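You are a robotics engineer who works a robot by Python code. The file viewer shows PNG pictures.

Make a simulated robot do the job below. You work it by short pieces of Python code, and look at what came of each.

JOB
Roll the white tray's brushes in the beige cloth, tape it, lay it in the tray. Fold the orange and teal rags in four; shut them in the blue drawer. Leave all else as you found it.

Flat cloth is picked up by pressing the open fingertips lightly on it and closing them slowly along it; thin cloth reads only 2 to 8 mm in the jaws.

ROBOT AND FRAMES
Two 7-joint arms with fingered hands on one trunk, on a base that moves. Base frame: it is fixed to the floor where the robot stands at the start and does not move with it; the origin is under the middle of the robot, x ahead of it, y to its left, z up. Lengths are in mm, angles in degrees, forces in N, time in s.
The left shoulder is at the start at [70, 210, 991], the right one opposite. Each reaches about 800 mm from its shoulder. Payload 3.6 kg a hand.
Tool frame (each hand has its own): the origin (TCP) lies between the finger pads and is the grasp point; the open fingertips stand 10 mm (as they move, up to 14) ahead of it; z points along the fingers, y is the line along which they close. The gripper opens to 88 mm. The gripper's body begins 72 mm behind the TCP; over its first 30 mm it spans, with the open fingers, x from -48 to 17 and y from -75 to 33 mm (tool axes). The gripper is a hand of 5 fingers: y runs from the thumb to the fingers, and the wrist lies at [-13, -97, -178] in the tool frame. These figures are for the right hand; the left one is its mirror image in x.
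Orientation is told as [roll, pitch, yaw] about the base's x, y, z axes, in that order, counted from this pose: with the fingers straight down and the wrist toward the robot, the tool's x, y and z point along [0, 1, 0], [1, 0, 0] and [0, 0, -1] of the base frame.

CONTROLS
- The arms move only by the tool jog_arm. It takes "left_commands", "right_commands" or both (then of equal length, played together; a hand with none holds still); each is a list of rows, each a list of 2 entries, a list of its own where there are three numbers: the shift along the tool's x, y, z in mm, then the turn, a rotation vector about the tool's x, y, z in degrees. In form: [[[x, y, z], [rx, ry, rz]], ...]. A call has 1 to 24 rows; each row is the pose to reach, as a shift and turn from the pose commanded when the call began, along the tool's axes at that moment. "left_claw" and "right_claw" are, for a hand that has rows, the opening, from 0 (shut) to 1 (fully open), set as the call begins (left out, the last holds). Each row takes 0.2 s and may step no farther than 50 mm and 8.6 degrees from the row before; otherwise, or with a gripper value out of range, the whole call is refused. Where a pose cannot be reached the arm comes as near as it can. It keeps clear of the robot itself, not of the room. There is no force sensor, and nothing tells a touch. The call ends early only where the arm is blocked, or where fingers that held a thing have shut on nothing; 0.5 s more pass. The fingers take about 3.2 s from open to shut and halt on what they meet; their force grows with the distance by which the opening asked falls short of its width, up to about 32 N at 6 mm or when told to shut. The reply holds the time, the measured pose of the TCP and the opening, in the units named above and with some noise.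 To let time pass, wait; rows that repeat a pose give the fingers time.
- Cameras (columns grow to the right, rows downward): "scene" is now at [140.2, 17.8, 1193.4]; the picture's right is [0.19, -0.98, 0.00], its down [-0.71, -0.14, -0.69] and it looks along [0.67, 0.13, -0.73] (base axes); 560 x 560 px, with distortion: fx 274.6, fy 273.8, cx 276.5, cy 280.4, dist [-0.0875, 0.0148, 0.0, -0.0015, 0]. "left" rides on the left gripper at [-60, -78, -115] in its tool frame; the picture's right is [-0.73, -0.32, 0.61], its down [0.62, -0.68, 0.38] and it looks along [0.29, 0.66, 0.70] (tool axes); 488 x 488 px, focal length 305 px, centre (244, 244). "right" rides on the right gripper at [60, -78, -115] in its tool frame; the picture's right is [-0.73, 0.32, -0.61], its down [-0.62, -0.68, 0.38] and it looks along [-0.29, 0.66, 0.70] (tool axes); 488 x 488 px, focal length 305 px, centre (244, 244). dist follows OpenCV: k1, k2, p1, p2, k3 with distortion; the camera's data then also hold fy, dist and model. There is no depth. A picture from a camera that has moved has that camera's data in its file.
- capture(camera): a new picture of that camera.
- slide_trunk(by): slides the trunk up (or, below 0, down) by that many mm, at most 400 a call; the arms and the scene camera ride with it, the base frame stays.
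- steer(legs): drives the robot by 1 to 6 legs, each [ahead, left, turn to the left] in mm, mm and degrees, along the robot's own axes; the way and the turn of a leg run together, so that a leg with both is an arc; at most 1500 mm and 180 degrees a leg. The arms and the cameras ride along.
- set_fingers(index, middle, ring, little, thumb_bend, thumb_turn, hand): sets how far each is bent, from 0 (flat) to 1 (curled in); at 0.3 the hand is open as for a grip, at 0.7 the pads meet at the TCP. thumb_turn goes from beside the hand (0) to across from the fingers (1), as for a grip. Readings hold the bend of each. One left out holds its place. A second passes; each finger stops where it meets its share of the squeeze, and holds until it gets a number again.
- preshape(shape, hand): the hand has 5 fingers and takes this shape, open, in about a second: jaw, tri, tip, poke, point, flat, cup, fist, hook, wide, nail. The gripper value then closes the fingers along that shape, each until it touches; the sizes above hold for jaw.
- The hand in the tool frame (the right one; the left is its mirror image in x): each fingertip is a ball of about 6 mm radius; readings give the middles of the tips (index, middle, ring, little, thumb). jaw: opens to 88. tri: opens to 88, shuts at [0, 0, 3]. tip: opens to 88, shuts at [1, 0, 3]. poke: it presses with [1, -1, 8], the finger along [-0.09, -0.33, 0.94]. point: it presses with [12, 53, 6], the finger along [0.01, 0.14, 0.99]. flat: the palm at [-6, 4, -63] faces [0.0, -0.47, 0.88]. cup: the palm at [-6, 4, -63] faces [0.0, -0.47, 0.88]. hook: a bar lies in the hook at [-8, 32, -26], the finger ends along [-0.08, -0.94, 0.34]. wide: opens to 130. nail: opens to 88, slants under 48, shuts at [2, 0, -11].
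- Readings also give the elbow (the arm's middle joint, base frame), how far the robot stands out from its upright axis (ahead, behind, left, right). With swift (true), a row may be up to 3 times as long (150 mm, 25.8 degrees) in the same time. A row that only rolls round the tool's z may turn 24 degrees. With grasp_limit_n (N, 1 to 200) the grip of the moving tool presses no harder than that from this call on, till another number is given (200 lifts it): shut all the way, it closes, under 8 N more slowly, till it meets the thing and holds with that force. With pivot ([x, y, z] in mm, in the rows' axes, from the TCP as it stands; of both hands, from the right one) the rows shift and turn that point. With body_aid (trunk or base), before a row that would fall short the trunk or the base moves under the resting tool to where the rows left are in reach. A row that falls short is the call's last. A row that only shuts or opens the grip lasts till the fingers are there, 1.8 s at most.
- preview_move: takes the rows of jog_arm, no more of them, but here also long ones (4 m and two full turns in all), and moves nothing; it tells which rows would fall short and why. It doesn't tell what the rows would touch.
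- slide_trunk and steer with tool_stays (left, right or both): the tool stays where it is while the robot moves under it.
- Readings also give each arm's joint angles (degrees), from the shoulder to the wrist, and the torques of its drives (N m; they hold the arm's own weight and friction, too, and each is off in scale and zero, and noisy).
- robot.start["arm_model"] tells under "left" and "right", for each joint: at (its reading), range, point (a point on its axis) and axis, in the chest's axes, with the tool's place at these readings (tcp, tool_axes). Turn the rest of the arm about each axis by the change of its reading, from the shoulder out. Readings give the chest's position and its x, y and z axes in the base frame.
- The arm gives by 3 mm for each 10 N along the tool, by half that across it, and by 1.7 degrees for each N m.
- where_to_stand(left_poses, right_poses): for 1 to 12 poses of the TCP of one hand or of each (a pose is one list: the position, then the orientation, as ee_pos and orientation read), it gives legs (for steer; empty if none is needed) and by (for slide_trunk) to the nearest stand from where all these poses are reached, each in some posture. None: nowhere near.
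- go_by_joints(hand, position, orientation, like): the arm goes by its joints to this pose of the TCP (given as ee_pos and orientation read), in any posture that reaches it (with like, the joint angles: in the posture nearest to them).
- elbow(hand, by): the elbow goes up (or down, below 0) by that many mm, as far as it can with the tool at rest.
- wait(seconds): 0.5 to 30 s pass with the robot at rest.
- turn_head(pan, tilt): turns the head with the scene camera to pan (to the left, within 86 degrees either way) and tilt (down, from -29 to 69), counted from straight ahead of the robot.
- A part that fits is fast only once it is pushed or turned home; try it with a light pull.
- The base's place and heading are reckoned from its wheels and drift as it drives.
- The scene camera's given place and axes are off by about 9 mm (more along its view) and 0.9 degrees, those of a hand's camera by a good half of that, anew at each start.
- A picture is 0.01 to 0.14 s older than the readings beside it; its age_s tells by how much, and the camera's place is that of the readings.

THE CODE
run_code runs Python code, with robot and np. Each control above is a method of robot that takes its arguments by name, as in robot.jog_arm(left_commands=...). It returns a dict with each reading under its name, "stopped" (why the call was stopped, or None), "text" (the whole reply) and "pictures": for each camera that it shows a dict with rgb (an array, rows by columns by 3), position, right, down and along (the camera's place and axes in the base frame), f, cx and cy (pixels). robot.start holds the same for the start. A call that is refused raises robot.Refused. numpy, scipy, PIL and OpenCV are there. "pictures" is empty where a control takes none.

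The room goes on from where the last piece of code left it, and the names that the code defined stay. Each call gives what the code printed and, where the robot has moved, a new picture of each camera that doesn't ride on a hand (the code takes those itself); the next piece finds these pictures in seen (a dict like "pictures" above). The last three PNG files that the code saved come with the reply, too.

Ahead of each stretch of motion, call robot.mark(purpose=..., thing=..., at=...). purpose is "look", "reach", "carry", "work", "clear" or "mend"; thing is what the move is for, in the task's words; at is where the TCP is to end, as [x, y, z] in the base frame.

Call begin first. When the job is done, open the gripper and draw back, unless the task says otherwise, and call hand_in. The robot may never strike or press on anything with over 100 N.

Request:
begin()

```text
The code runs in /workdir/runs/start0.
clock: 0.0
left_ee_pos: [484.5, 297.8, 940.8]
left_orientation: [0.0, 0.0, 0.0]
left_opening: 87.7
left_shape: jaw
left_bend: [0.3, 0.3, 0.3, 0.3, 0.3, 0.97]
left_fingertips: [[-4.8, 48.6, 1.6], [8.7, 50.0, 2.9], [22.9, 49.9, 0.1], [36.5, 48.2, -15.8], [-0.3, -50.1, 1.1]]
left_joint angles: [-15.9, 120.2, 26.2, 118.9, 92.0, -55.1, 48.3]
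left_joint torques: [7.41, 8.67, 5.95, -2.23, -0.27, 0.3, -0.05]
left_elbow: [141.0, 469.0, 1143.0]
right_ee_pos: [546.7, -153.7, 851.3]
right_orientation: [0.0, 0.2, 0.1]
right_opening: 87.7
right_shape: jaw
right_bend: [0.3, 0.3, 0.3, 0.3, 0.3, 0.97]
right_fingertips: [[4.4, 48.8, 2.4], [-9.6, 50.0, 2.7], [-22.4, 50.0, -0.5], [-35.9, 47.3, -15.3], [0.4, -50.3, 0.7]]
right_joint angles: [110.2, 46.1, -107.6, 112.1, -113.5, 67.9, -107.5]
right_joint torques: [12.44, -1.2, 6.31, -2.74, -0.59, -0.24, 0.13]
right_elbow: [292.0, -412.0, 1064.0]
trunk travel left (down, up): [-527.0, 413.0]
robot x, y, heading: [-0.7, -1.3, 0.1]
stands out: [610.0, 270.0, 550.0, 480.0]
chest position: [2.5, 0.4, 991.3]
chest axes: [[1.0, 0.0, -0.0025], [0.0, 1.0, -0.0004], [0.0025, 0.0004, 1.0]]
head pan, tilt: [11.2, 46.4]
at 0 s; pictures: scene
```

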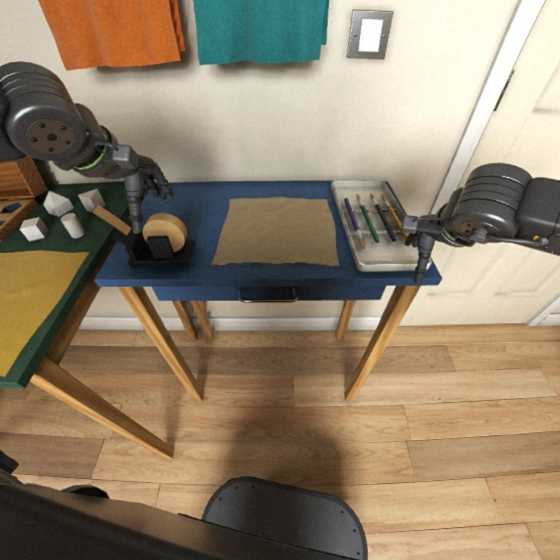

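```python
import numpy as np, cv2, json, os
from PIL import Image
print(os.getcwd())
print(robot.start.keys())
for k,v in robot.start.items():
    if k not in ('pictures','text'): print(k, v)
def save(p,name,scale=2):
    im=Image.fromarray(p['rgb'])
    im=im.resize((im.width*scale,im.height*scale),Image.LANCZOS)
    im.save(name)
for c in ['scene','left','right']:
    r=robot.capture(camera=c)
    p=r['pictures'][c]
    print(c,{k:v for k,v in p.items() if k!='rgb'})
    save(p,f'{c}0.png')
```

```text
/workdir/runs/start0
dict_keys(['stopped', 'text', 'clock', 'left_ee_pos', 'left_orientation', 'left_opening', 'left_shape', 'left_bend', 'left_fingertips', 'left_joint angles', 'left_joint torques', 'left_elbow', 'right_ee_pos', 'right_orientation', 'right_opening', 'right_shape', 'right_bend', 'right_fingertips', 'right_joint angles', 'right_joint torques', 'right_elbow', 'trunk travel left (down, up)', 'robot x, y, heading', 'stands out', 'chest position', 'chest axes', 'head pan, tilt', 'pictures', 'arm_model'])
stopped None
clock 0.0
left_ee_pos [484.5, 297.8, 940.8]
left_orientation [0.0, 0.0, 0.0]
left_opening 87.7
left_shape jaw
left_bend [0.3, 0.3, 0.3, 0.3, 0.3, 0.97]
left_fingertips [[-4.8, 48.6, 1.6], [8.7, 50.0, 2.9], [22.9, 49.9, 0.1], [36.5, 48.2, -15.8], [-0.3, -50.1, 1.1]]
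left_joint angles [-15.9, 120.2, 26.2, 118.9, 92.0, -55.1, 48.3]
left_joint torques [7.41, 8.67, 5.95, -2.23, -0.27, 0.3, -0.05]
left_elbow [141.0, 469.0, 1143.0]
right_ee_pos [546.7, -153.7, 851.3]
right_orientation [0.0, 0.2, 0.1]
right_opening 87.7
right_shape jaw
right_bend [0.3, 0.3, 0.3, 0.3, 0.3, 0.97]
right_fingertips [[4.4, 48.8, 2.4], [-9.6, 50.0, 2.7], [-22.4, 50.0, -0.5], [-35.9, 47.3, -15.3], [0.4, -50.3, 0.7]]
right_joint angles [110.2, 46.1, -107.6, 112.1, -113.5, 67.9, -107.5]
right_joint torques [12.44, -1.2, 6.31, -2.74, -0.59, -0.24, 0.13]
right_elbow [292.0, -412.0, 1064.0]
trunk travel left (down, up) [-527.0, 413.0]
robot x, y, heading [-0.7, -1.3, 0.1]
stands out [610.0, 270.0, 550.0, 480.0]
chest position [2.5, 0.4, 991.3]
chest axes [[1.0, 0.0, -0.0025], [0.0, 1.0, -0.0004], [0.0025, 0.0004, 1.0]]
head pan, tilt [11.2, 46.4]
arm_model {'left': {'at': [-15.94, 120.16, 26.18, 118.88, 92.0, -55.08, 48.31], 'range': [[-66.0, 170.0], [-23.0, 147.0], [-147.0, 147.0], [2.0, 144.0], [-164.0, 164.0], [-81.0, 81.0], [-172.0, 172.0]], 'point': [[67.5, 141.9, 0.4], [67.5, 209.9, 0.4], [80.1, 289.4, 44.9], [137.6, 468.6, 152.4], [227.5, 430.5, 154.7], [382.2, 309.4, 129.7], [415.4, 309.4, 85.9]], 'axis': [[0.0, -1.0, -0.0004], [0.9622, 0.0001, -0.2722], [-0.1367, -0.8644, -0.4838], [0.2134, 0.4513, -0.8665], [-0.781, 0.6117, 0.1262], [-0.594, -0.6651, -0.4525], [-0.6052, -0.0011, 0.7961]], 'slides': [False, False, False, False, False, False, False], 'tcp': [479.8, 297.0, -47.7], 'tool_axes': [[-0.0007, 1.0, 0.0008], [1.0, 0.0007, 0.0042], [0.0042, 0.0008, -1.0]]}, 'right': {'at': [110.18, 46.07, -107.59, 112.14, -113.5, 67.89, -107.49], 'range': [[-66.0, 170.0], [-23.0, 147.0], [-147.0, 147.0], [2.0, 144.0], [-164.0, 164.0], [-81.0, 81.0], [-172.0, 172.0]], 'point':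 [[67.5, -142.8, 0.3], [67.5, -210.7, 0.2], [127.4, -277.0, 22.4], [288.9, -412.4, 72.7], [356.4, -342.2, 66.4], [445.2, -167.1, 40.3], [478.4, -167.1, -3.6]], 'axis': [[0.0, -1.0, -0.0004], [0.3473, 0.0004, -0.9377], [0.6506, -0.7203, 0.2407], [-0.127, 0.2093, 0.9696], [0.4482, 0.8841, -0.1321], [-0.7609, 0.2997, -0.5755], [0.6035, 0.0007, -0.7974]], 'slides': [False, False, False, False, False, False, False], 'tcp': [542.4, -154.4, -137.4], 'tool_axes': [[-0.0011, 1.0, 0.0], [1.0, 0.0011, 0.0021], [0.0021, 0.0, -1.0]]}}
scene {'position': array([ 140.2,   17.8, 1193.4]), 'right': array([ 0.1947, -0.9809,  0.    ]), 'down': array([-0.7126, -0.1414, -0.6872]), 'along': array([ 0.6741,  0.1338, -0.7265]), 'f': 274.6, 'cx': 276.5, 'cy': 280.4, 'fy': 273.8, 'dist': array([-0.0875,  0.0148,  0.    , -0.0015,  0.    ]), 'model': 'radial', 'age_s': 0.026}
left {'position': array([ 406.8,  237.7, 1055.7]), 'right': array([-0.3228, -0.7257, -0.6075]), 'down': array([-0.6819,  0.6235, -0.3824]), 'along': array([ 0.6564,  0.2908, -0.6961]), 'f': 304.6, 'cx': 244.0, 'cy': 244.0, 'age_s': 0.034}
right {'position': array([468.8, -93.1, 966.9]), 'right': array([ 0.3254, -0.7255,  0.6064]), 'down': array([-0.6818, -0.6244, -0.3811]), 'along': array([ 0.6552, -0.2894, -0.6979]), 'f': 304.6, 'cx': 244.0, 'cy': 244.0, 'age_s': 0.031}
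at 0 s; pictures: scene0.png, left0.png, right0.png
```

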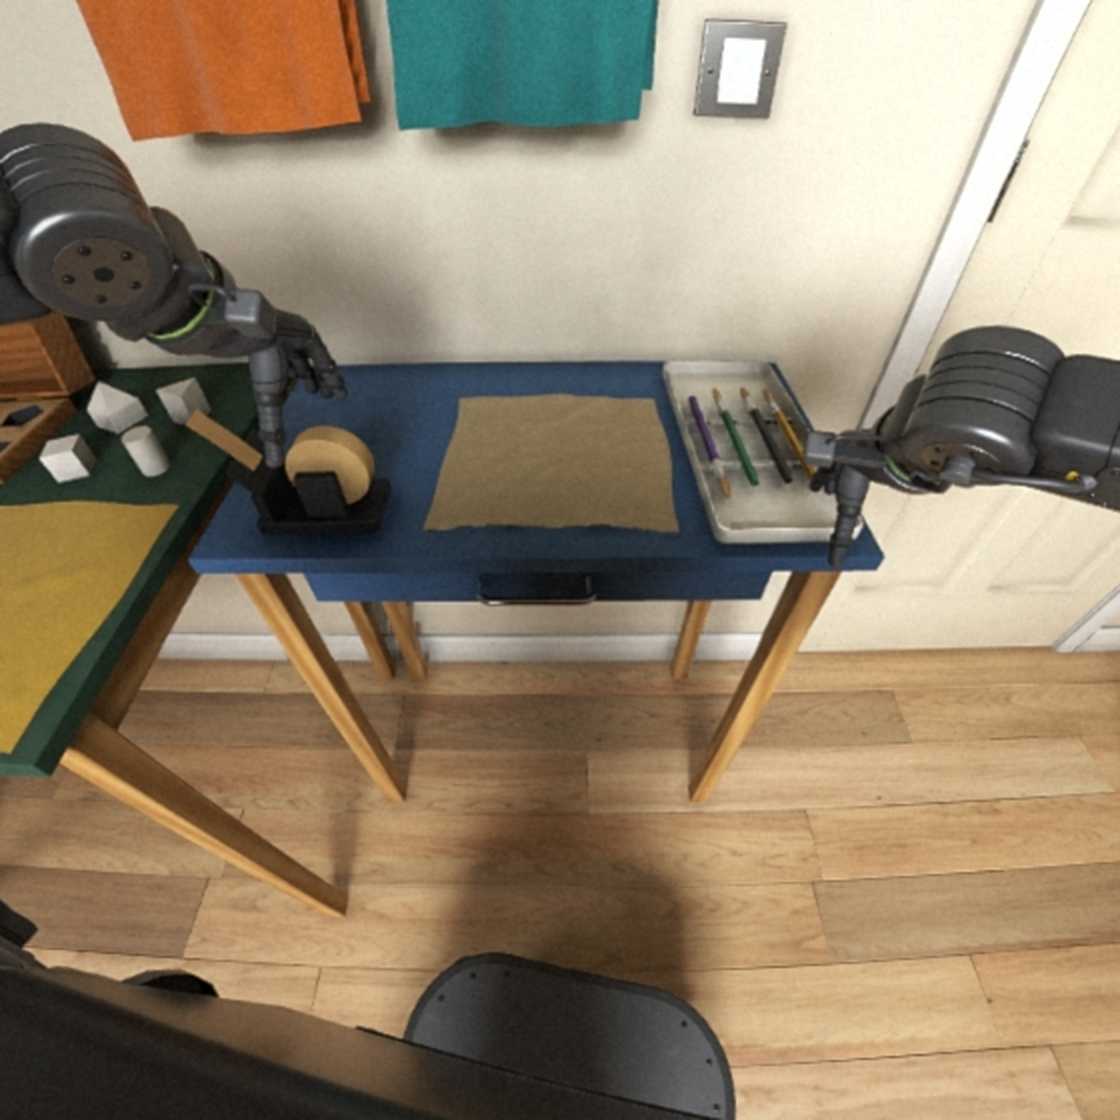

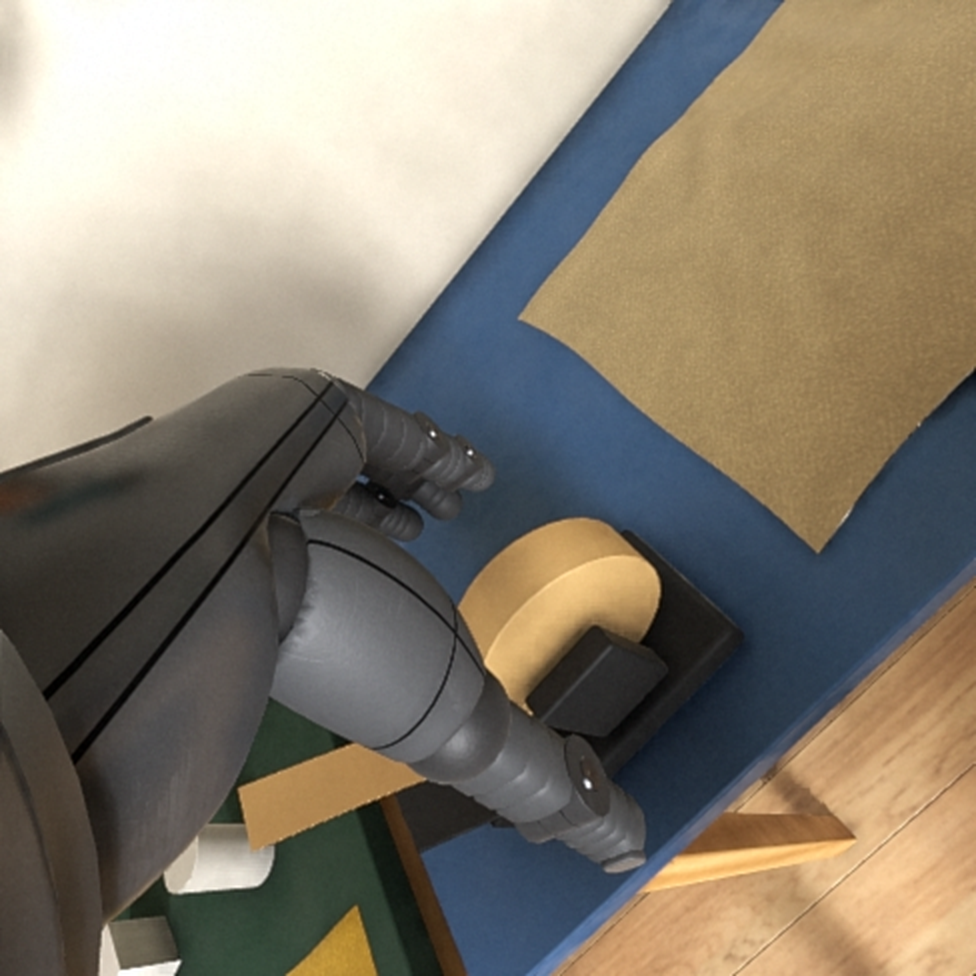

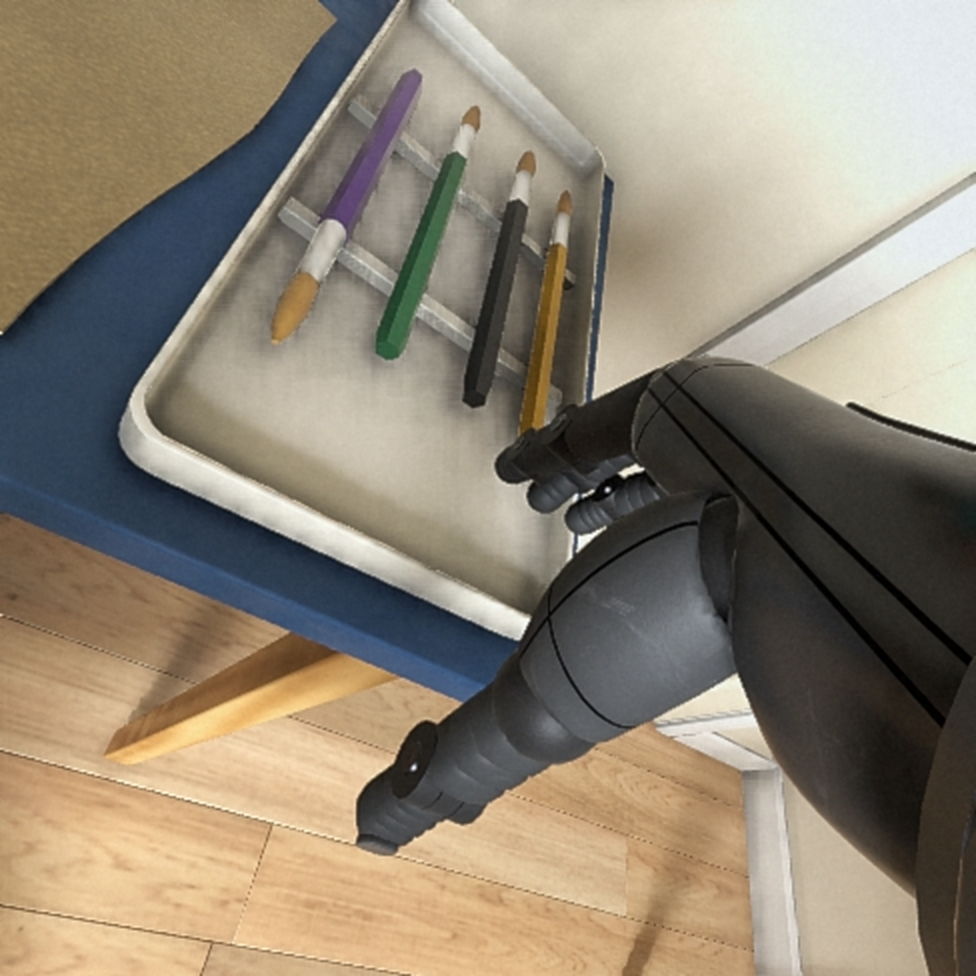

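```python
from scipy.spatial.transform import Rotation as Rot
import pickle
PICS={}
def cap(c,name=None,scale=2):
    r=robot.capture(camera=c); p=r['pictures'][c]
    if name:
        PICS[name]=p; save(p,name+'.png',scale)
    return p
def ray(p,u,v):
    fx=p['f']; fy=p.get('fy',fx)
    if 'dist' in p and p['dist'] is not None:
        K=np.array([[fx,0,p['cx']],[0,fy,p['cy']],[0,0,1]])
        xy=cv2.undistortPointsIter(np.array([[[u,v]]],float),K,np.array(p['dist'],float),None,None,(cv2.TERM_CRITERIA_COUNT|cv2.TERM_CRITERIA_EPS,100,1e-9))[0,0]
    else: xy=[(u-p['cx'])/fx,(v-p['cy'])/fy]
    d=np.array(p['along'])+xy[0]*np.array(p['right'])+xy[1]*np.array(p['down'])
    return np.array(p['position'],float),d/np.linalg.norm(d)
def onz(p,u,v,z):
    o,d=ray(p,u,v); return o+d*(z-o[2])/d[2]
def proj(p,X):
    X=np.array(X,float)-p['position']
    c=np.array([X@p['right'],X@p['down'],X@p['along']])
    x,y=c[0]/c[2],c[1]/c[2]
    fx=p['f']; fy=p.get('fy',fx)
    if 'dist' in p and p['dist'] is not None:
        k1,k2,p1,p2,k3=p['dist']; r2=x*x+y*y; q=1+k1*r2+k2*r2*r2+k3*r2**3
        x,y=x*q+2*p1*x*y+p2*(r2+2*x*x), y*q+p1*(r2+2*y*y)+2*p2*x*y
    return np.array([fx*x+p['cx'],fy*y+p['cy']])
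def tri(obs):
    A=np.zeros((3,3));b=np.zeros(3);rs=[]
    for p,u,v in obs:
        o,d=ray(p,u,v);M=np.eye(3)-np.outer(d,d);A+=M;b+=M@o;rs.append((o,d))
    X=np.linalg.solve(A,b)
    return X,[round(float(np.linalg.norm(np.cross(X-o,d))),1) for o,d in rs]
def crop(p,u0,v0,u1,v1,name,s=6,grid=10):
    from PIL import ImageDraw
    im=Image.fromarray(p['rgb']).crop((u0,v0,u1,v1)).resize(((u1-u0)*s,(v1-v0)*s),Image.BICUBIC)
    d=ImageDraw.Draw(im)
    if grid:
        for u in range((u0//grid+1)*grid,u1,grid):
            x=(u-u0+.5)*s; d.line([x,0,x,8],fill=(255,0,0)); d.text((x-8,10),str(u),fill=(255,0,0))
        for v in range((v0//grid+1)*grid,v1,grid):
            y=(v-v0+.5)*s; d.line([0,y,8,y],fill=(255,0,0)); d.text((10,y-5),str(v),fill=(255,0,0))
    im.save(name)
np.set_printoptions(precision=1,suppress=True)
for c in ['scene','left','right']: PICS[c+'0']=cap(c)
robot.mark(purpose='look',thing='orange and teal rags',at=[484.5,297.8,940.8])
r=robot.turn_head(pan=20,tilt=10)
print(r['text'])
cap('scene','s1')
```

```text
clock: 1.4
left_ee_pos: [484.6, 298.0, 941.1]
left_orientation: [0.0, 0.1, 0.0]
left_opening: 87.7
left_shape: jaw
left_bend: [0.3, 0.3, 0.3, 0.3, 0.3, 0.97]
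left_fingertips: [[-4.8, 48.6, 1.6], [8.7, 50.0, 2.9], [22.9, 49.9, 0.1], [36.5, 48.2, -15.8], [-0.3, -50.1, 1.1]]
left_joint angles: [-16.0, 120.2, 26.2, 118.8, 92.1, -55.1, 48.2]
left_joint torques: [7.53, 8.81, 5.81, -2.21, -0.27, 0.29, -0.07]
left_elbow: [141.0, 469.0, 1143.0]
right_ee_pos: [546.7, -153.5, 851.6]
right_orientation: [-0.1, 0.2, 0.1]
right_opening: 87.7
right_shape: jaw
right_bend: [0.3, 0.3, 0.3, 0.3, 0.3, 0.97]
right_fingertips: [[4.4, 48.8, 2.4], [-9.6, 50.0, 2.7], [-22.4, 50.0, -0.5], [-35.9, 47.3, -15.3], [0.4, -50.3, 0.7]]
right_joint angles: [110.2, 46.0, -107.6, 112.1, -113.4, 68.0, -107.6]
right_joint torques: [12.41, -1.39, 6.29, -2.63, -0.59, -0.24, 0.16]
right_elbow: [292.0, -412.0, 1064.0]
trunk travel left (down, up): [-527.0, 413.0]
robot x, y, heading: [-0.7, -1.3, 0.1]
stands out: [610.0, 270.0, 550.0, 480.0]
chest position: [2.5, 0.4, 991.3]
chest axes: [[1.0, 0.0, -0.0025], [0.0, 1.0, -0.0005], [0.0025, 0.0005, 1.0]]
head pan, tilt: [20.1, 10.1]
at 1 s; pictures: scene, s1.png
```

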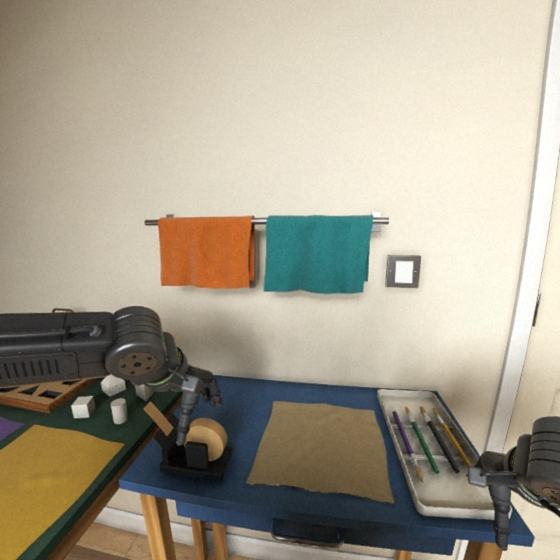

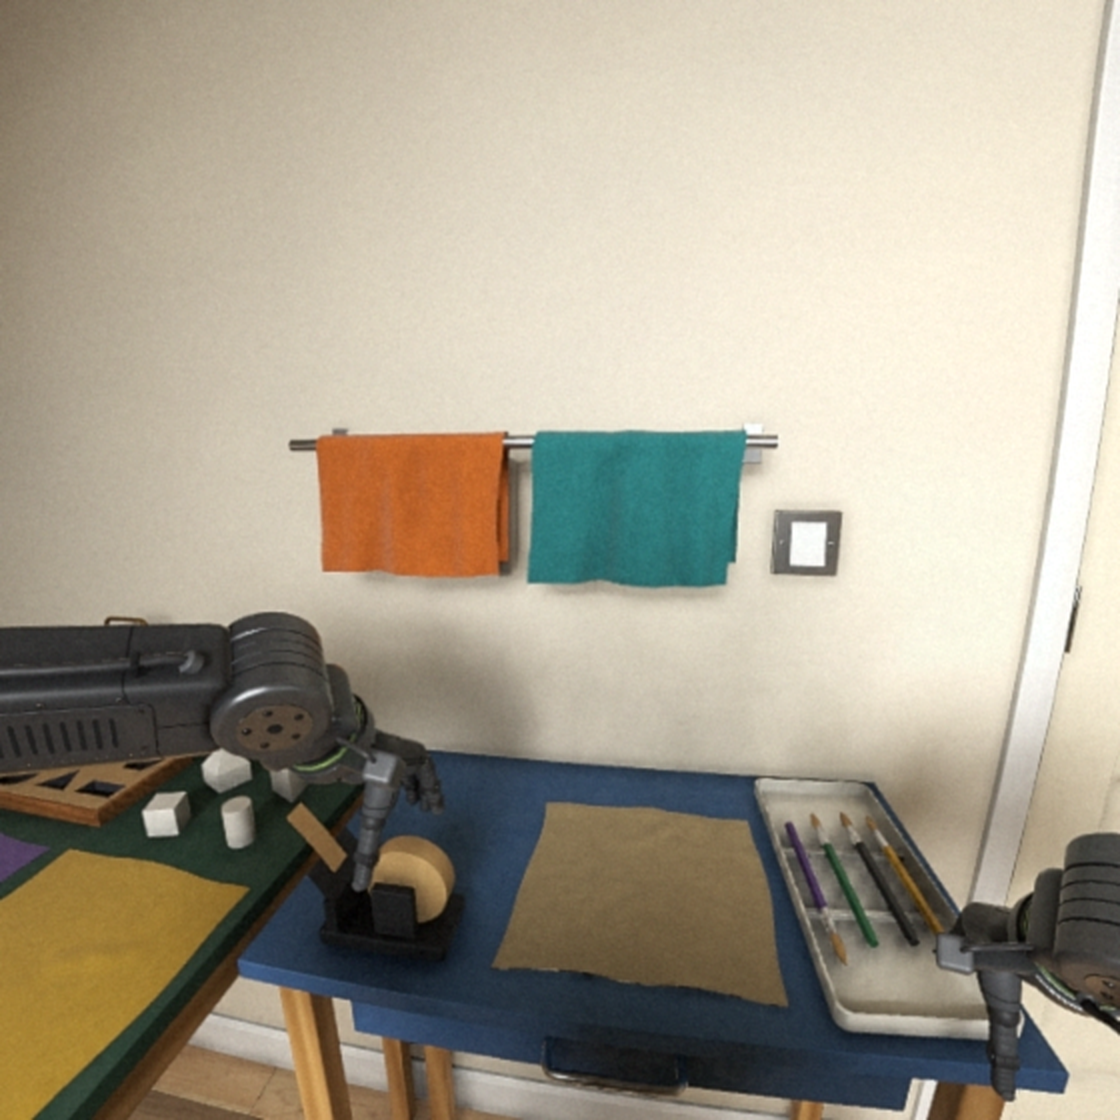

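```python
robot.mark(purpose='look',thing='green table and surroundings',at=[484.5,297.8,940.8])
r=robot.turn_head(pan=55,tilt=42)
cap('scene','s2')
print({k:v for k,v in PICS['s1'].items() if k!='rgb'})
print({k:v for k,v in PICS['s2'].items() if k!='rgb'})
```

```text
{'position': array([ 152.3,   36.8, 1257.2]), 'right': array([ 0.3, -0.9, -0. ]), 'down': array([-0.2, -0.1, -1. ]), 'along': array([ 0.9,  0.3, -0.2]), 'f': 274.6, 'cx': 276.5, 'cy': 280.4, 'fy': 273.8, 'dist': array([-0.1,  0. ,  0. , -0. ,  0. ]), 'model': 'radial', 'age_s': 0.046}
{'position': array([ 106.6,   76.7, 1200.6]), 'right': array([ 0.8, -0.6, -0. ]), 'down': array([-0.4, -0.5, -0.7]), 'along': array([ 0.4,  0.6, -0.7]), 'f': 274.6, 'cx': 276.5, 'cy': 280.4, 'fy': 273.8, 'dist': array([-0.1,  0. ,  0. , -0. ,  0. ]), 'model': 'radial', 'age_s': 0.024}
at 3 s; pictures: scene, s2.png
```

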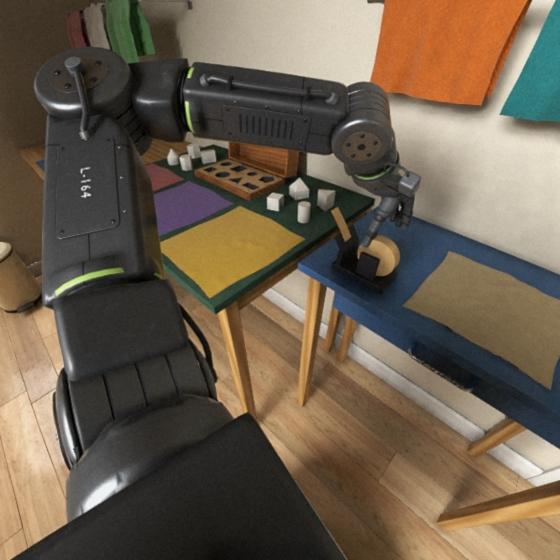

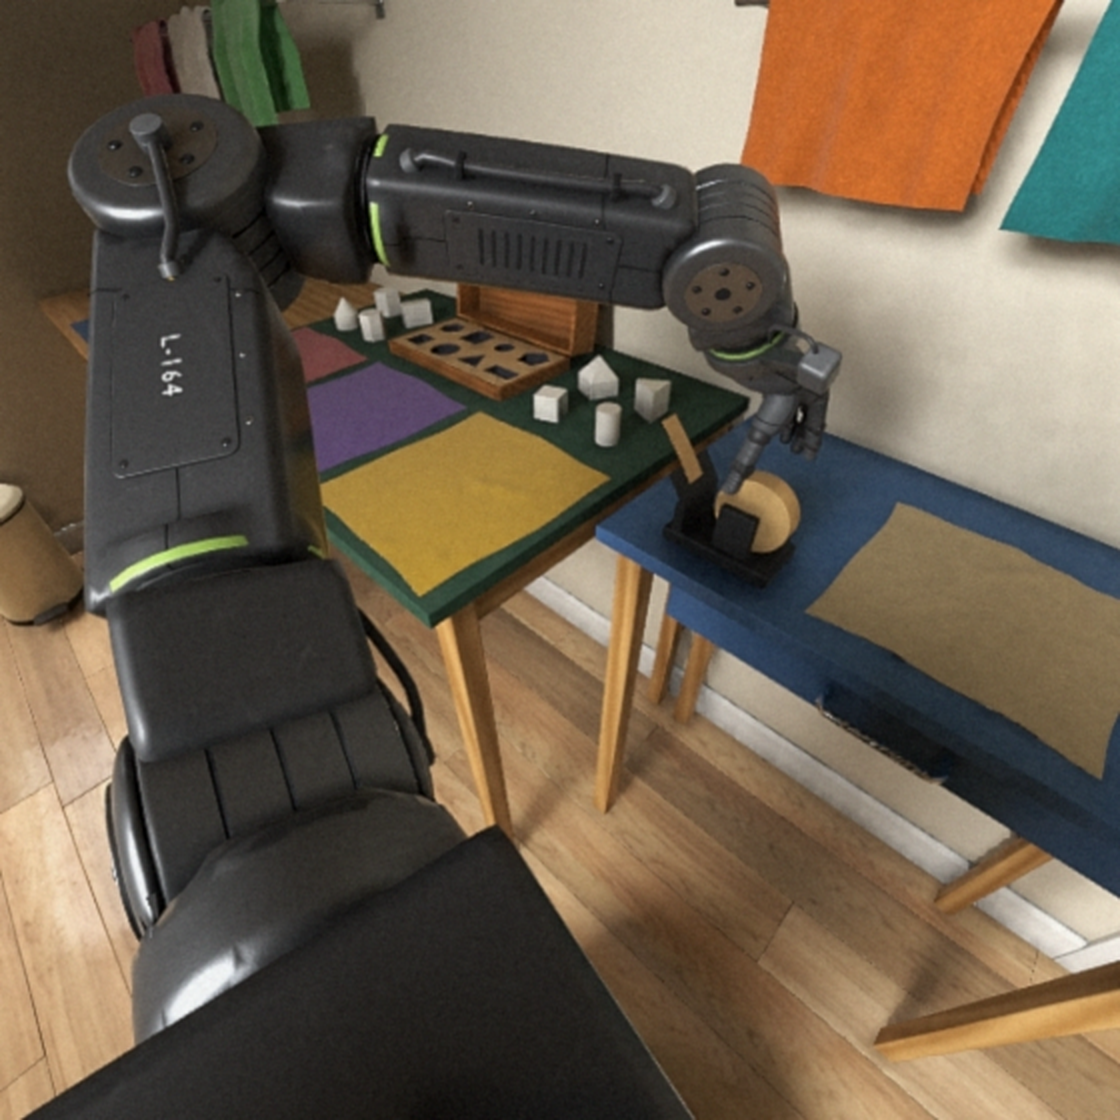

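```python
np.set_printoptions(precision=2,suppress=True)
def T2(*obs):  # obs in 2x picture pixels
    return tri([(PICS[n],u/2-.25,v/2-.25) for n,u,v in obs])
def Z2(n,u,v,z): return onz(PICS[n],u/2-.25,v/2-.25,z)
print('FL',T2(('scene0',460,397),('left0',518,318),('s1',547,802),('s2',898,503)))
print('NL',T2(('scene0',424,529),('left0',819,553),('s1',493,967),('s2',806,611)))
print('FR',T2(('scene0',655,399),('right0',337,17),('s1',749,821)))
print('NR',T2(('scene0',679,532),('right0',2,334),('s1',788,1005),('s2',1102,778)))
print('purple tip',T2(('scene0',728,497),('right0',276,342),('s1',845,964)))
print('purple end',T2(('scene0',692,398),('right0',414,73),('s1',789,824)))
print('green tip',T2(('scene0',714,388),('right0',476,106),('s1',813,813)))
print('green end',T2(('scene0',755,483),('right0',388,351),('s1',873,944)))
print('black tip',T2(('scene0',743,387),('right0',530,151),('s1',842,812)))
print('black end',T2(('scene0',788,480),('right0',474,400),('s1',914,942)))
print('yellow tip',T2(('scene0',765,390),('right0',567,191),('s1',867,815)))
print('tape top1',T2(('scene0',186,424),('left0',252,849),('s1',288,817),('s2',663,421)))
print('tape top2',T2(('scene0',197,411),('left0',238,788),('s1',302,803),('s2',676,414)))
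crop(PICS['scene0'],80,190,210,290,'c1.png',8)
crop(PICS['s1'],130,385,250,495,'c2.png',8)
crop(PICS['s2'],315,195,415,305,'c3.png',8)
```

```text
FL (array([746.29, 265.32, 819.62]), [6.4, 14.0, 3.2, 4.6])
NL (array([502.72, 224.22, 819.1 ]), [3.6, 7.1, 2.4, 2.5])
FR (array([794.67,  13.29, 815.54]), [8.1, 11.3, 3.5])
NR (array([550.43, -27.96, 817.3 ]), [1.9, 3.9, 1.7, 2.4])
purple tip (array([581.56, -72.62, 841.69]), [4.3, 4.5, 1.4])
purple end (array([782.15, -32.13, 830.05]), [8.0, 11.1, 3.3])
green tip (array([817.11, -60.68, 827.59]), [9.1, 13.0, 4.8])
green end (array([594.15, -95.61, 854.73]), [3.2, 4.8, 2.3])
black tip (array([833.38, -97.45, 825.54]), [9.4, 13.4, 4.3])
black end (array([ 566.  , -115.56,  886.89]), [0.7, 4.2, 3.7])
yellow tip (array([ 847.53, -129.26,  818.59]), [8.8, 12.9, 4.7])
tape top1 (array([474.36, 410.52, 940.82]), [1.4, 9.0, 1.6, 6.1])
tape top2 (array([493.57, 412.56, 942.39]), [1.3, 8.6, 2.0, 5.8])
at 3 s; pictures: c1.png, c2.png, c3.png
```

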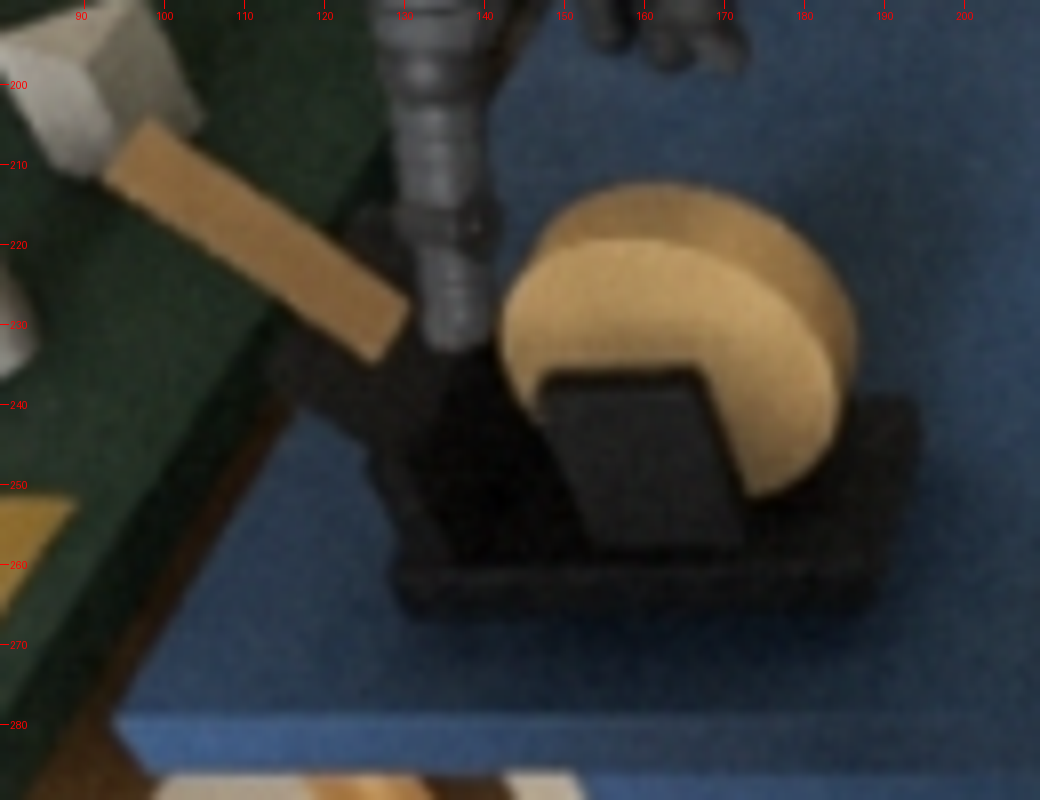

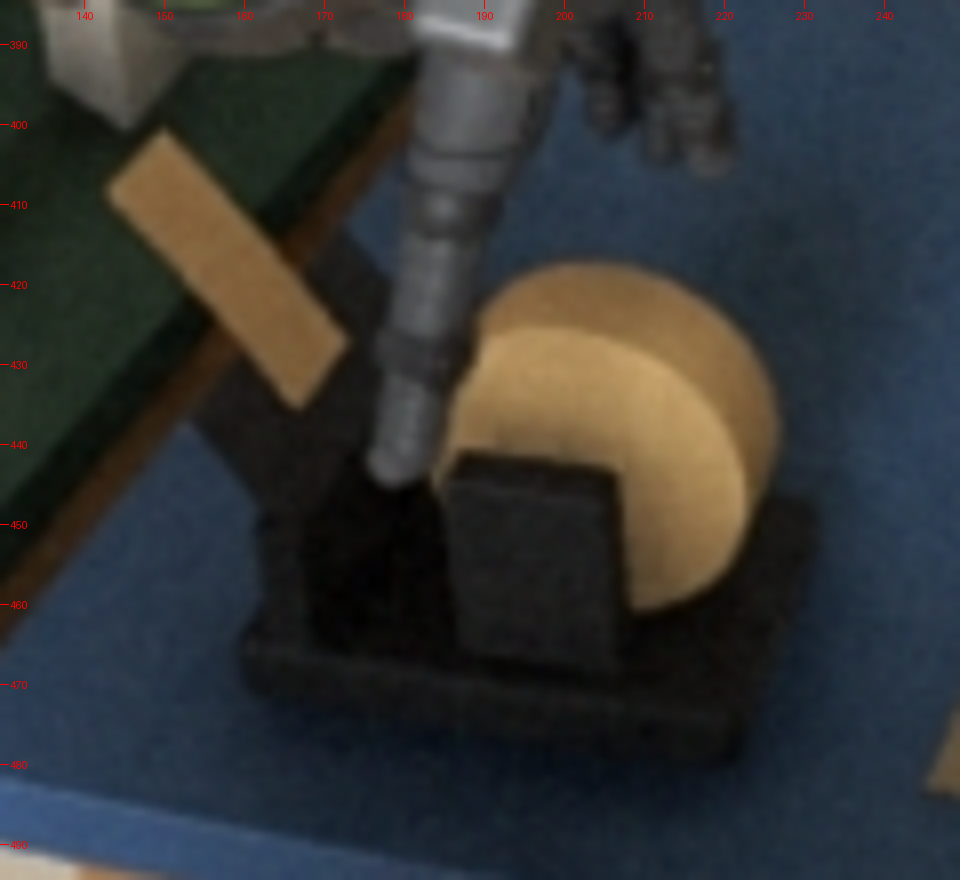

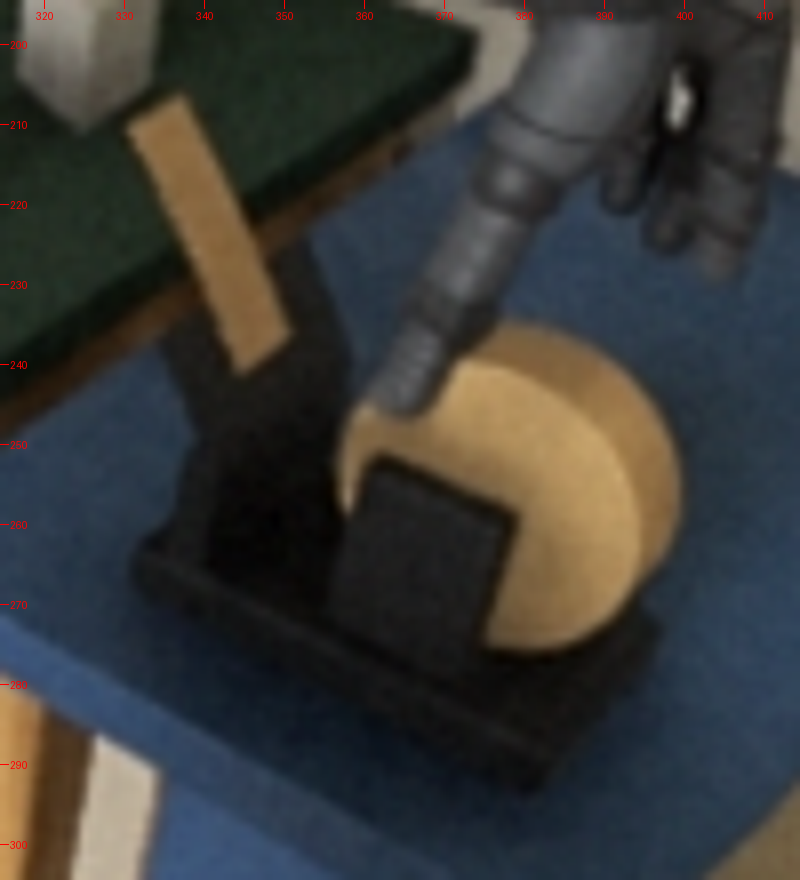

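```python
def capavg(c,name,n=6,scale=2,sv=True):
    ps=[robot.capture(camera=c)['pictures'][c] for _ in range(n)]
    p=dict(ps[0]); p['rgb']=np.clip(np.mean([q['rgb'].astype(float) for q in ps],0)+.5,0,255).astype(np.uint8)
    for k in ['position','right','down','along']: p[k]=np.mean([q[k] for q in ps],0)
    PICS[name]=p
    if sv: save(p,name+'.png',scale)
    return p
capavg('right','right0',sv=False); capavg('left','left0',sv=False)
for nm,(u,v) in dict(tNL=(189,559),tNR=(884,557),tFR=(776,362),tFL=(345,365)).items(): print(nm,Z2('scene0',u,v,818))
for nm,(u,v) in dict(fl=(397,800),fr=(697,801),bl=(418,678),br=(679,680),g=(340,914),wallL=(300,660),wallR=(900,655)).items(): print('foot',nm,Z2('scene0',u,v,0))
for z in (200,300,400): print('base front',z,Z2('scene0',495,953,z),Z2('scene0',670,992,z))
crop(PICS['right0'],50,0,320,270,'c1.png',4,20)
crop(PICS['left0'],240,0,488,300,'c2.png',4,20)
crop(PICS['scene0'],195,170,455,315,'c3.png',5,20)
```

```text
tNL [422.1  437.58 818.  ]
tNR [ 557.43 -230.32  818.  ]
tFR [ 957.49 -159.99  818.  ]
tFL [820.56 465.8  818.  ]
foot fl [486.26 429.45   0.  ]
foot fr [ 609.48 -204.24    0.  ]
foot bl [785.23 491.96   0.  ]
foot br [ 906.58 -150.37    0.  ]
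foot g [253.34 456.18   0.  ]
foot wallL [771.85 814.53   0.  ]
foot wallR [1089.38 -736.19    0.  ]
base front 200 [235.31 126.98 200.  ] [ 234.39 -139.8   200.  ]
base front 300 [225.74 115.99 300.  ] [ 224.9  -123.93  300.  ]
base front 400 [216.16 105.   400.  ] [ 215.42 -108.07  400.  ]
at 3 s; pictures: c1.png, c2.png, c3.png
```

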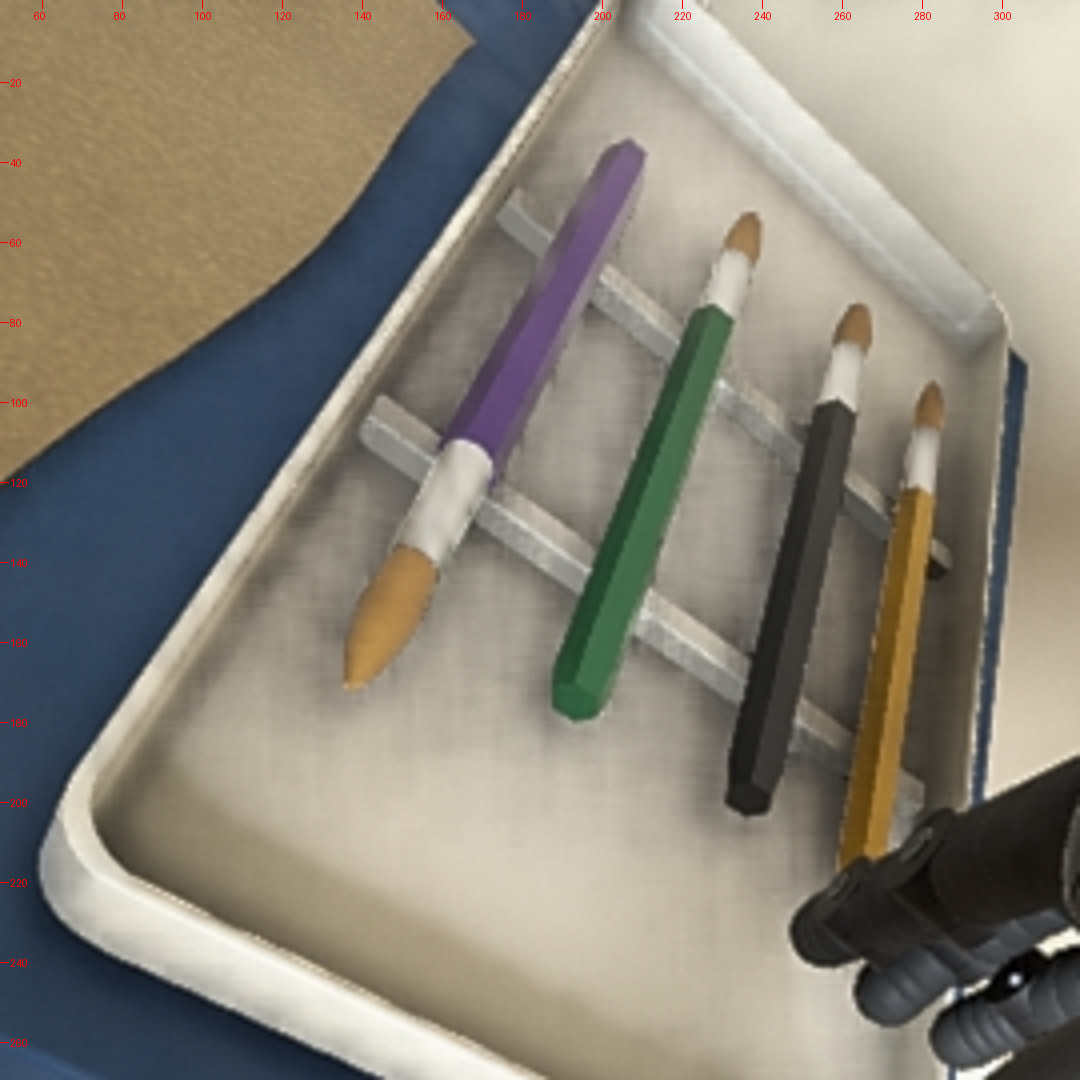

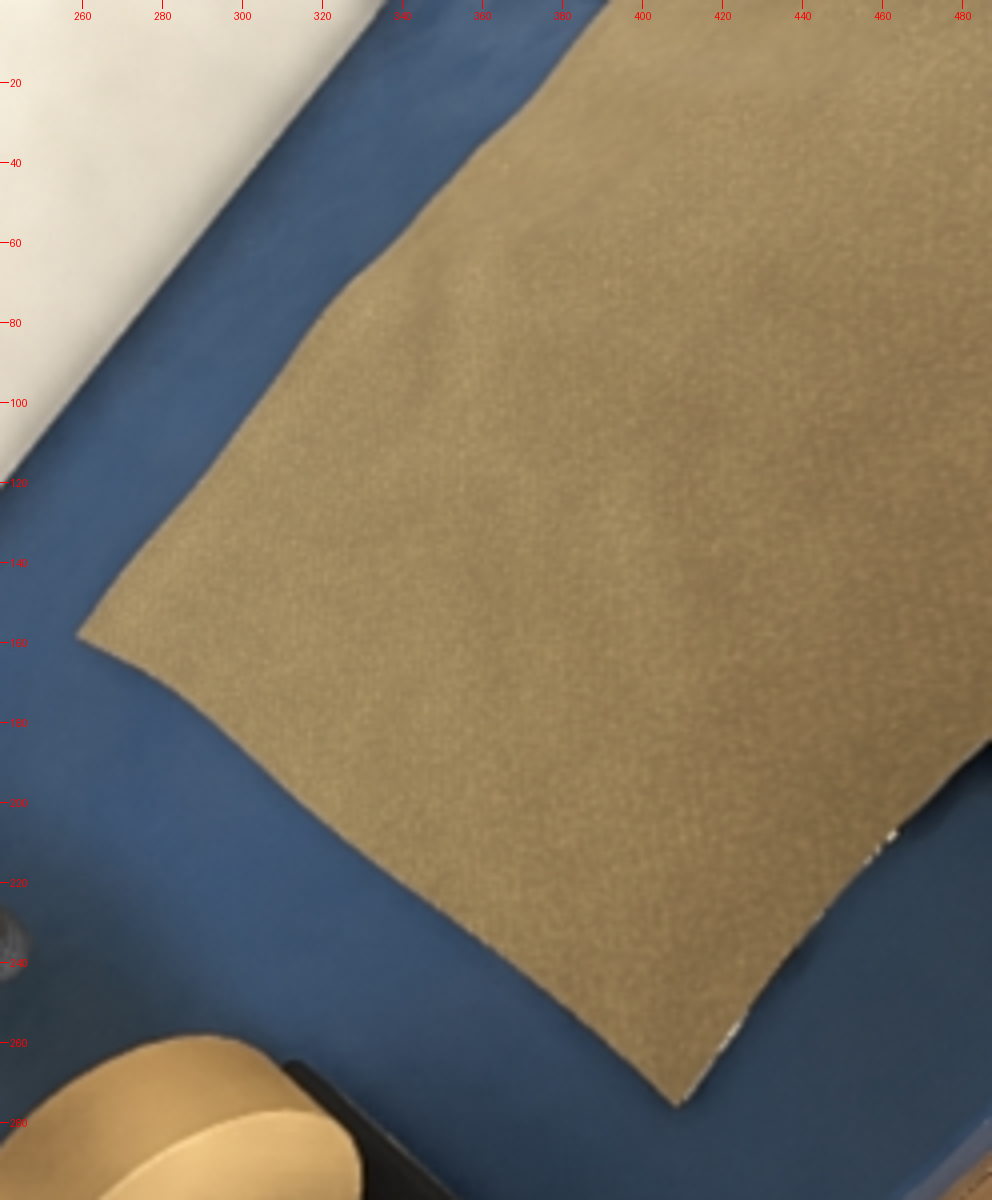

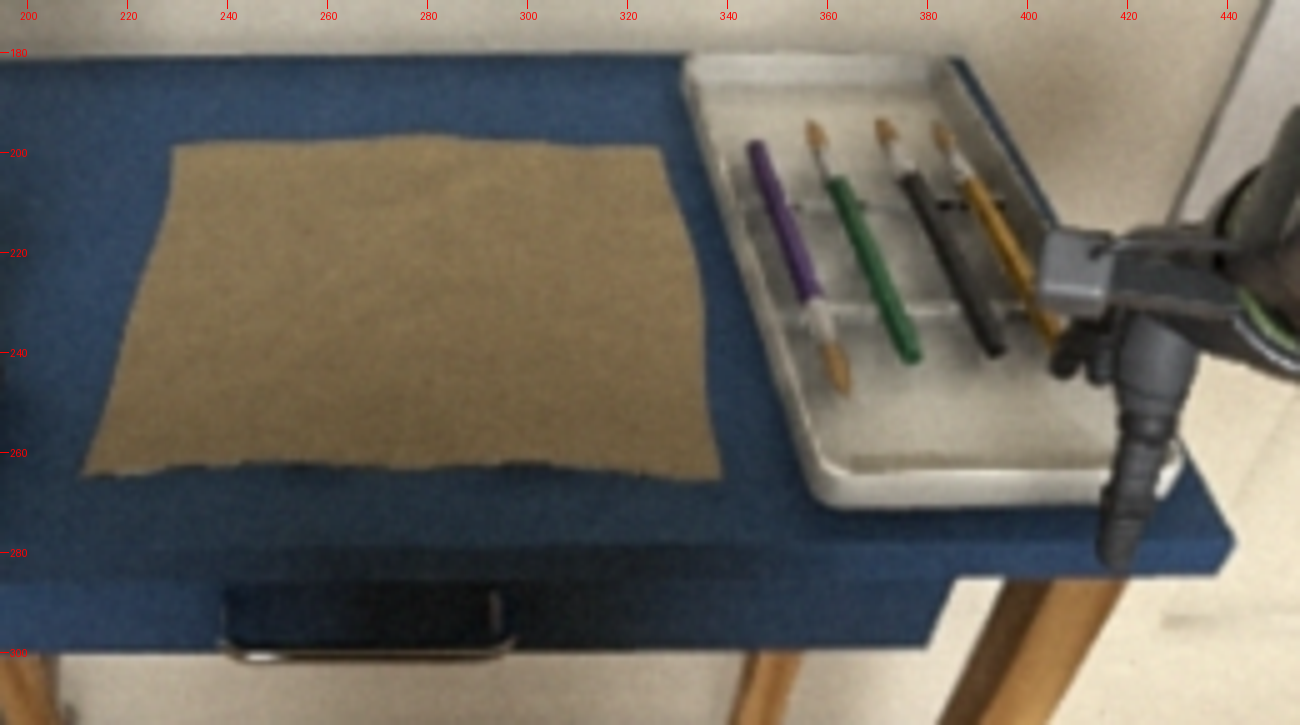

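```python
from PIL import ImageDraw
def montage(items,name,h=9,s=10,cols=6):
    # items: (label,picname,u,v)
    W=(2*h+1)*s; rows=(len(items)+cols-1)//cols
    M=Image.new('RGB',(cols*(W+4),rows*(W+4)),(255,255,255))
    for i,(lab,n,u,v) in enumerate(items):
        rgb=PICS[n]['rgb']
        A=np.array([[s,0,W/2-.5-s*u],[0,s,W/2-.5-s*v]],float)
        im=cv2.warpAffine(rgb,A,(W,W),flags=cv2.INTER_CUBIC).astype(float)
        lo,hi=np.percentile(im,1),np.percentile(im,99.5)
        im=np.clip((im-lo)/(hi-lo+1)*235+10,0,255).astype(np.uint8)
        im=Image.fromarray(im); d=ImageDraw.Draw(im); c=W/2-.5
        for a,b in ((-12,-4),(4,12)):
            d.line([c+a,c,c+b,c],fill=(255,0,0)); d.line([c,c+a,c,c+b],fill=(255,0,0))
        d.text((2,2),f'{i}:{lab} {n}',fill=(0,255,255)); d.text((2,W-12),f'{u:.1f},{v:.1f}',fill=(0,255,255))
        M.paste(im,((i%cols)*(W+4),(i//cols)*(W+4)))
    M.save(name)
def h2(u,v): return (u/2-.25,v/2-.25)
OBS=[('FL','scene0',228.8,198.4),('FL','left0',258.3,158.2),('FL','s1',*h2(547,802)),('FL','s2',*h2(898,503)),
('NL','scene0',210.8,264.3),('NL','left0',408.8,276.3),('NL','s1',*h2(493,967)),('NL','s2',*h2(806,611)),
('FR','scene0',326.5,198.8),('FR','right0',168.3,9.8),('FR','s1',*h2(749,821)),
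('NR','scene0',338.6,265.4),('NR','right0',0.5,166.8),('NR','s1',*h2(788,1005)),('NR','s2',*h2(1102,778)),
('tp1','scene0',91.8,211.5),('tp1','left0',*h2(252,849)),('tp1','s1',142.5,408.2),('tp1','s2',330,210.3),
('tp2','scene0',98,204),('tp2','left0',*h2(238,788)),('tp2','s1',150,400.3),('tp2','s2',337.2,206),
('tp3','scene0',126.3,235),('tp3','s1',166.6,435.8),('tp3','s2',344.3,241.3),
('tp4','scene0',131,227.4),('tp4','s1',173.1,427.2),('tp4','s2',351.1,236.2),
('ptip','scene0',363.6,248.4),('ptip','right0',137.5,171.3),('ptip','s1',*h2(845,964)),
('gtip','scene0',356.7,193.4),('gtip','right0',237.5,52.5),('gtip','s1',*h2(813,813)),
('ktip','scene0',370.6,193.2),('ktip','right0',264.5,75.3),('ktip','s1',*h2(842,812)),
('ytip','scene0',381.6,193.7),('ytip','right0',283,95),('ytip','s1',*h2(867,815)),
('tNL','scene0',93.5,279),('tNL','s1',*h2(238,960)),('tNL','s2',*h2(597,526)),
('tNR','scene0',441.3,277.8),('tNR','s1',*h2(1067,1073)),
('tFR','scene0',387,180.6),('tFR','right0',306,89),('tFR','s1',*h2(873,783)),
('Rthumb','scene0',417.6,279.3),('Rthumb','s1',*h2(1006,1090)),('Lthumb','scene0',136.5,229.5),('Lthumb','s1',179,441.5),('Lthumb','s2',365,243)]
montage(OBS[:30],'c1.png'); montage(OBS[30:],'c2.png')
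```

```text
at 3 s; pictures: c1.png, c2.png
```

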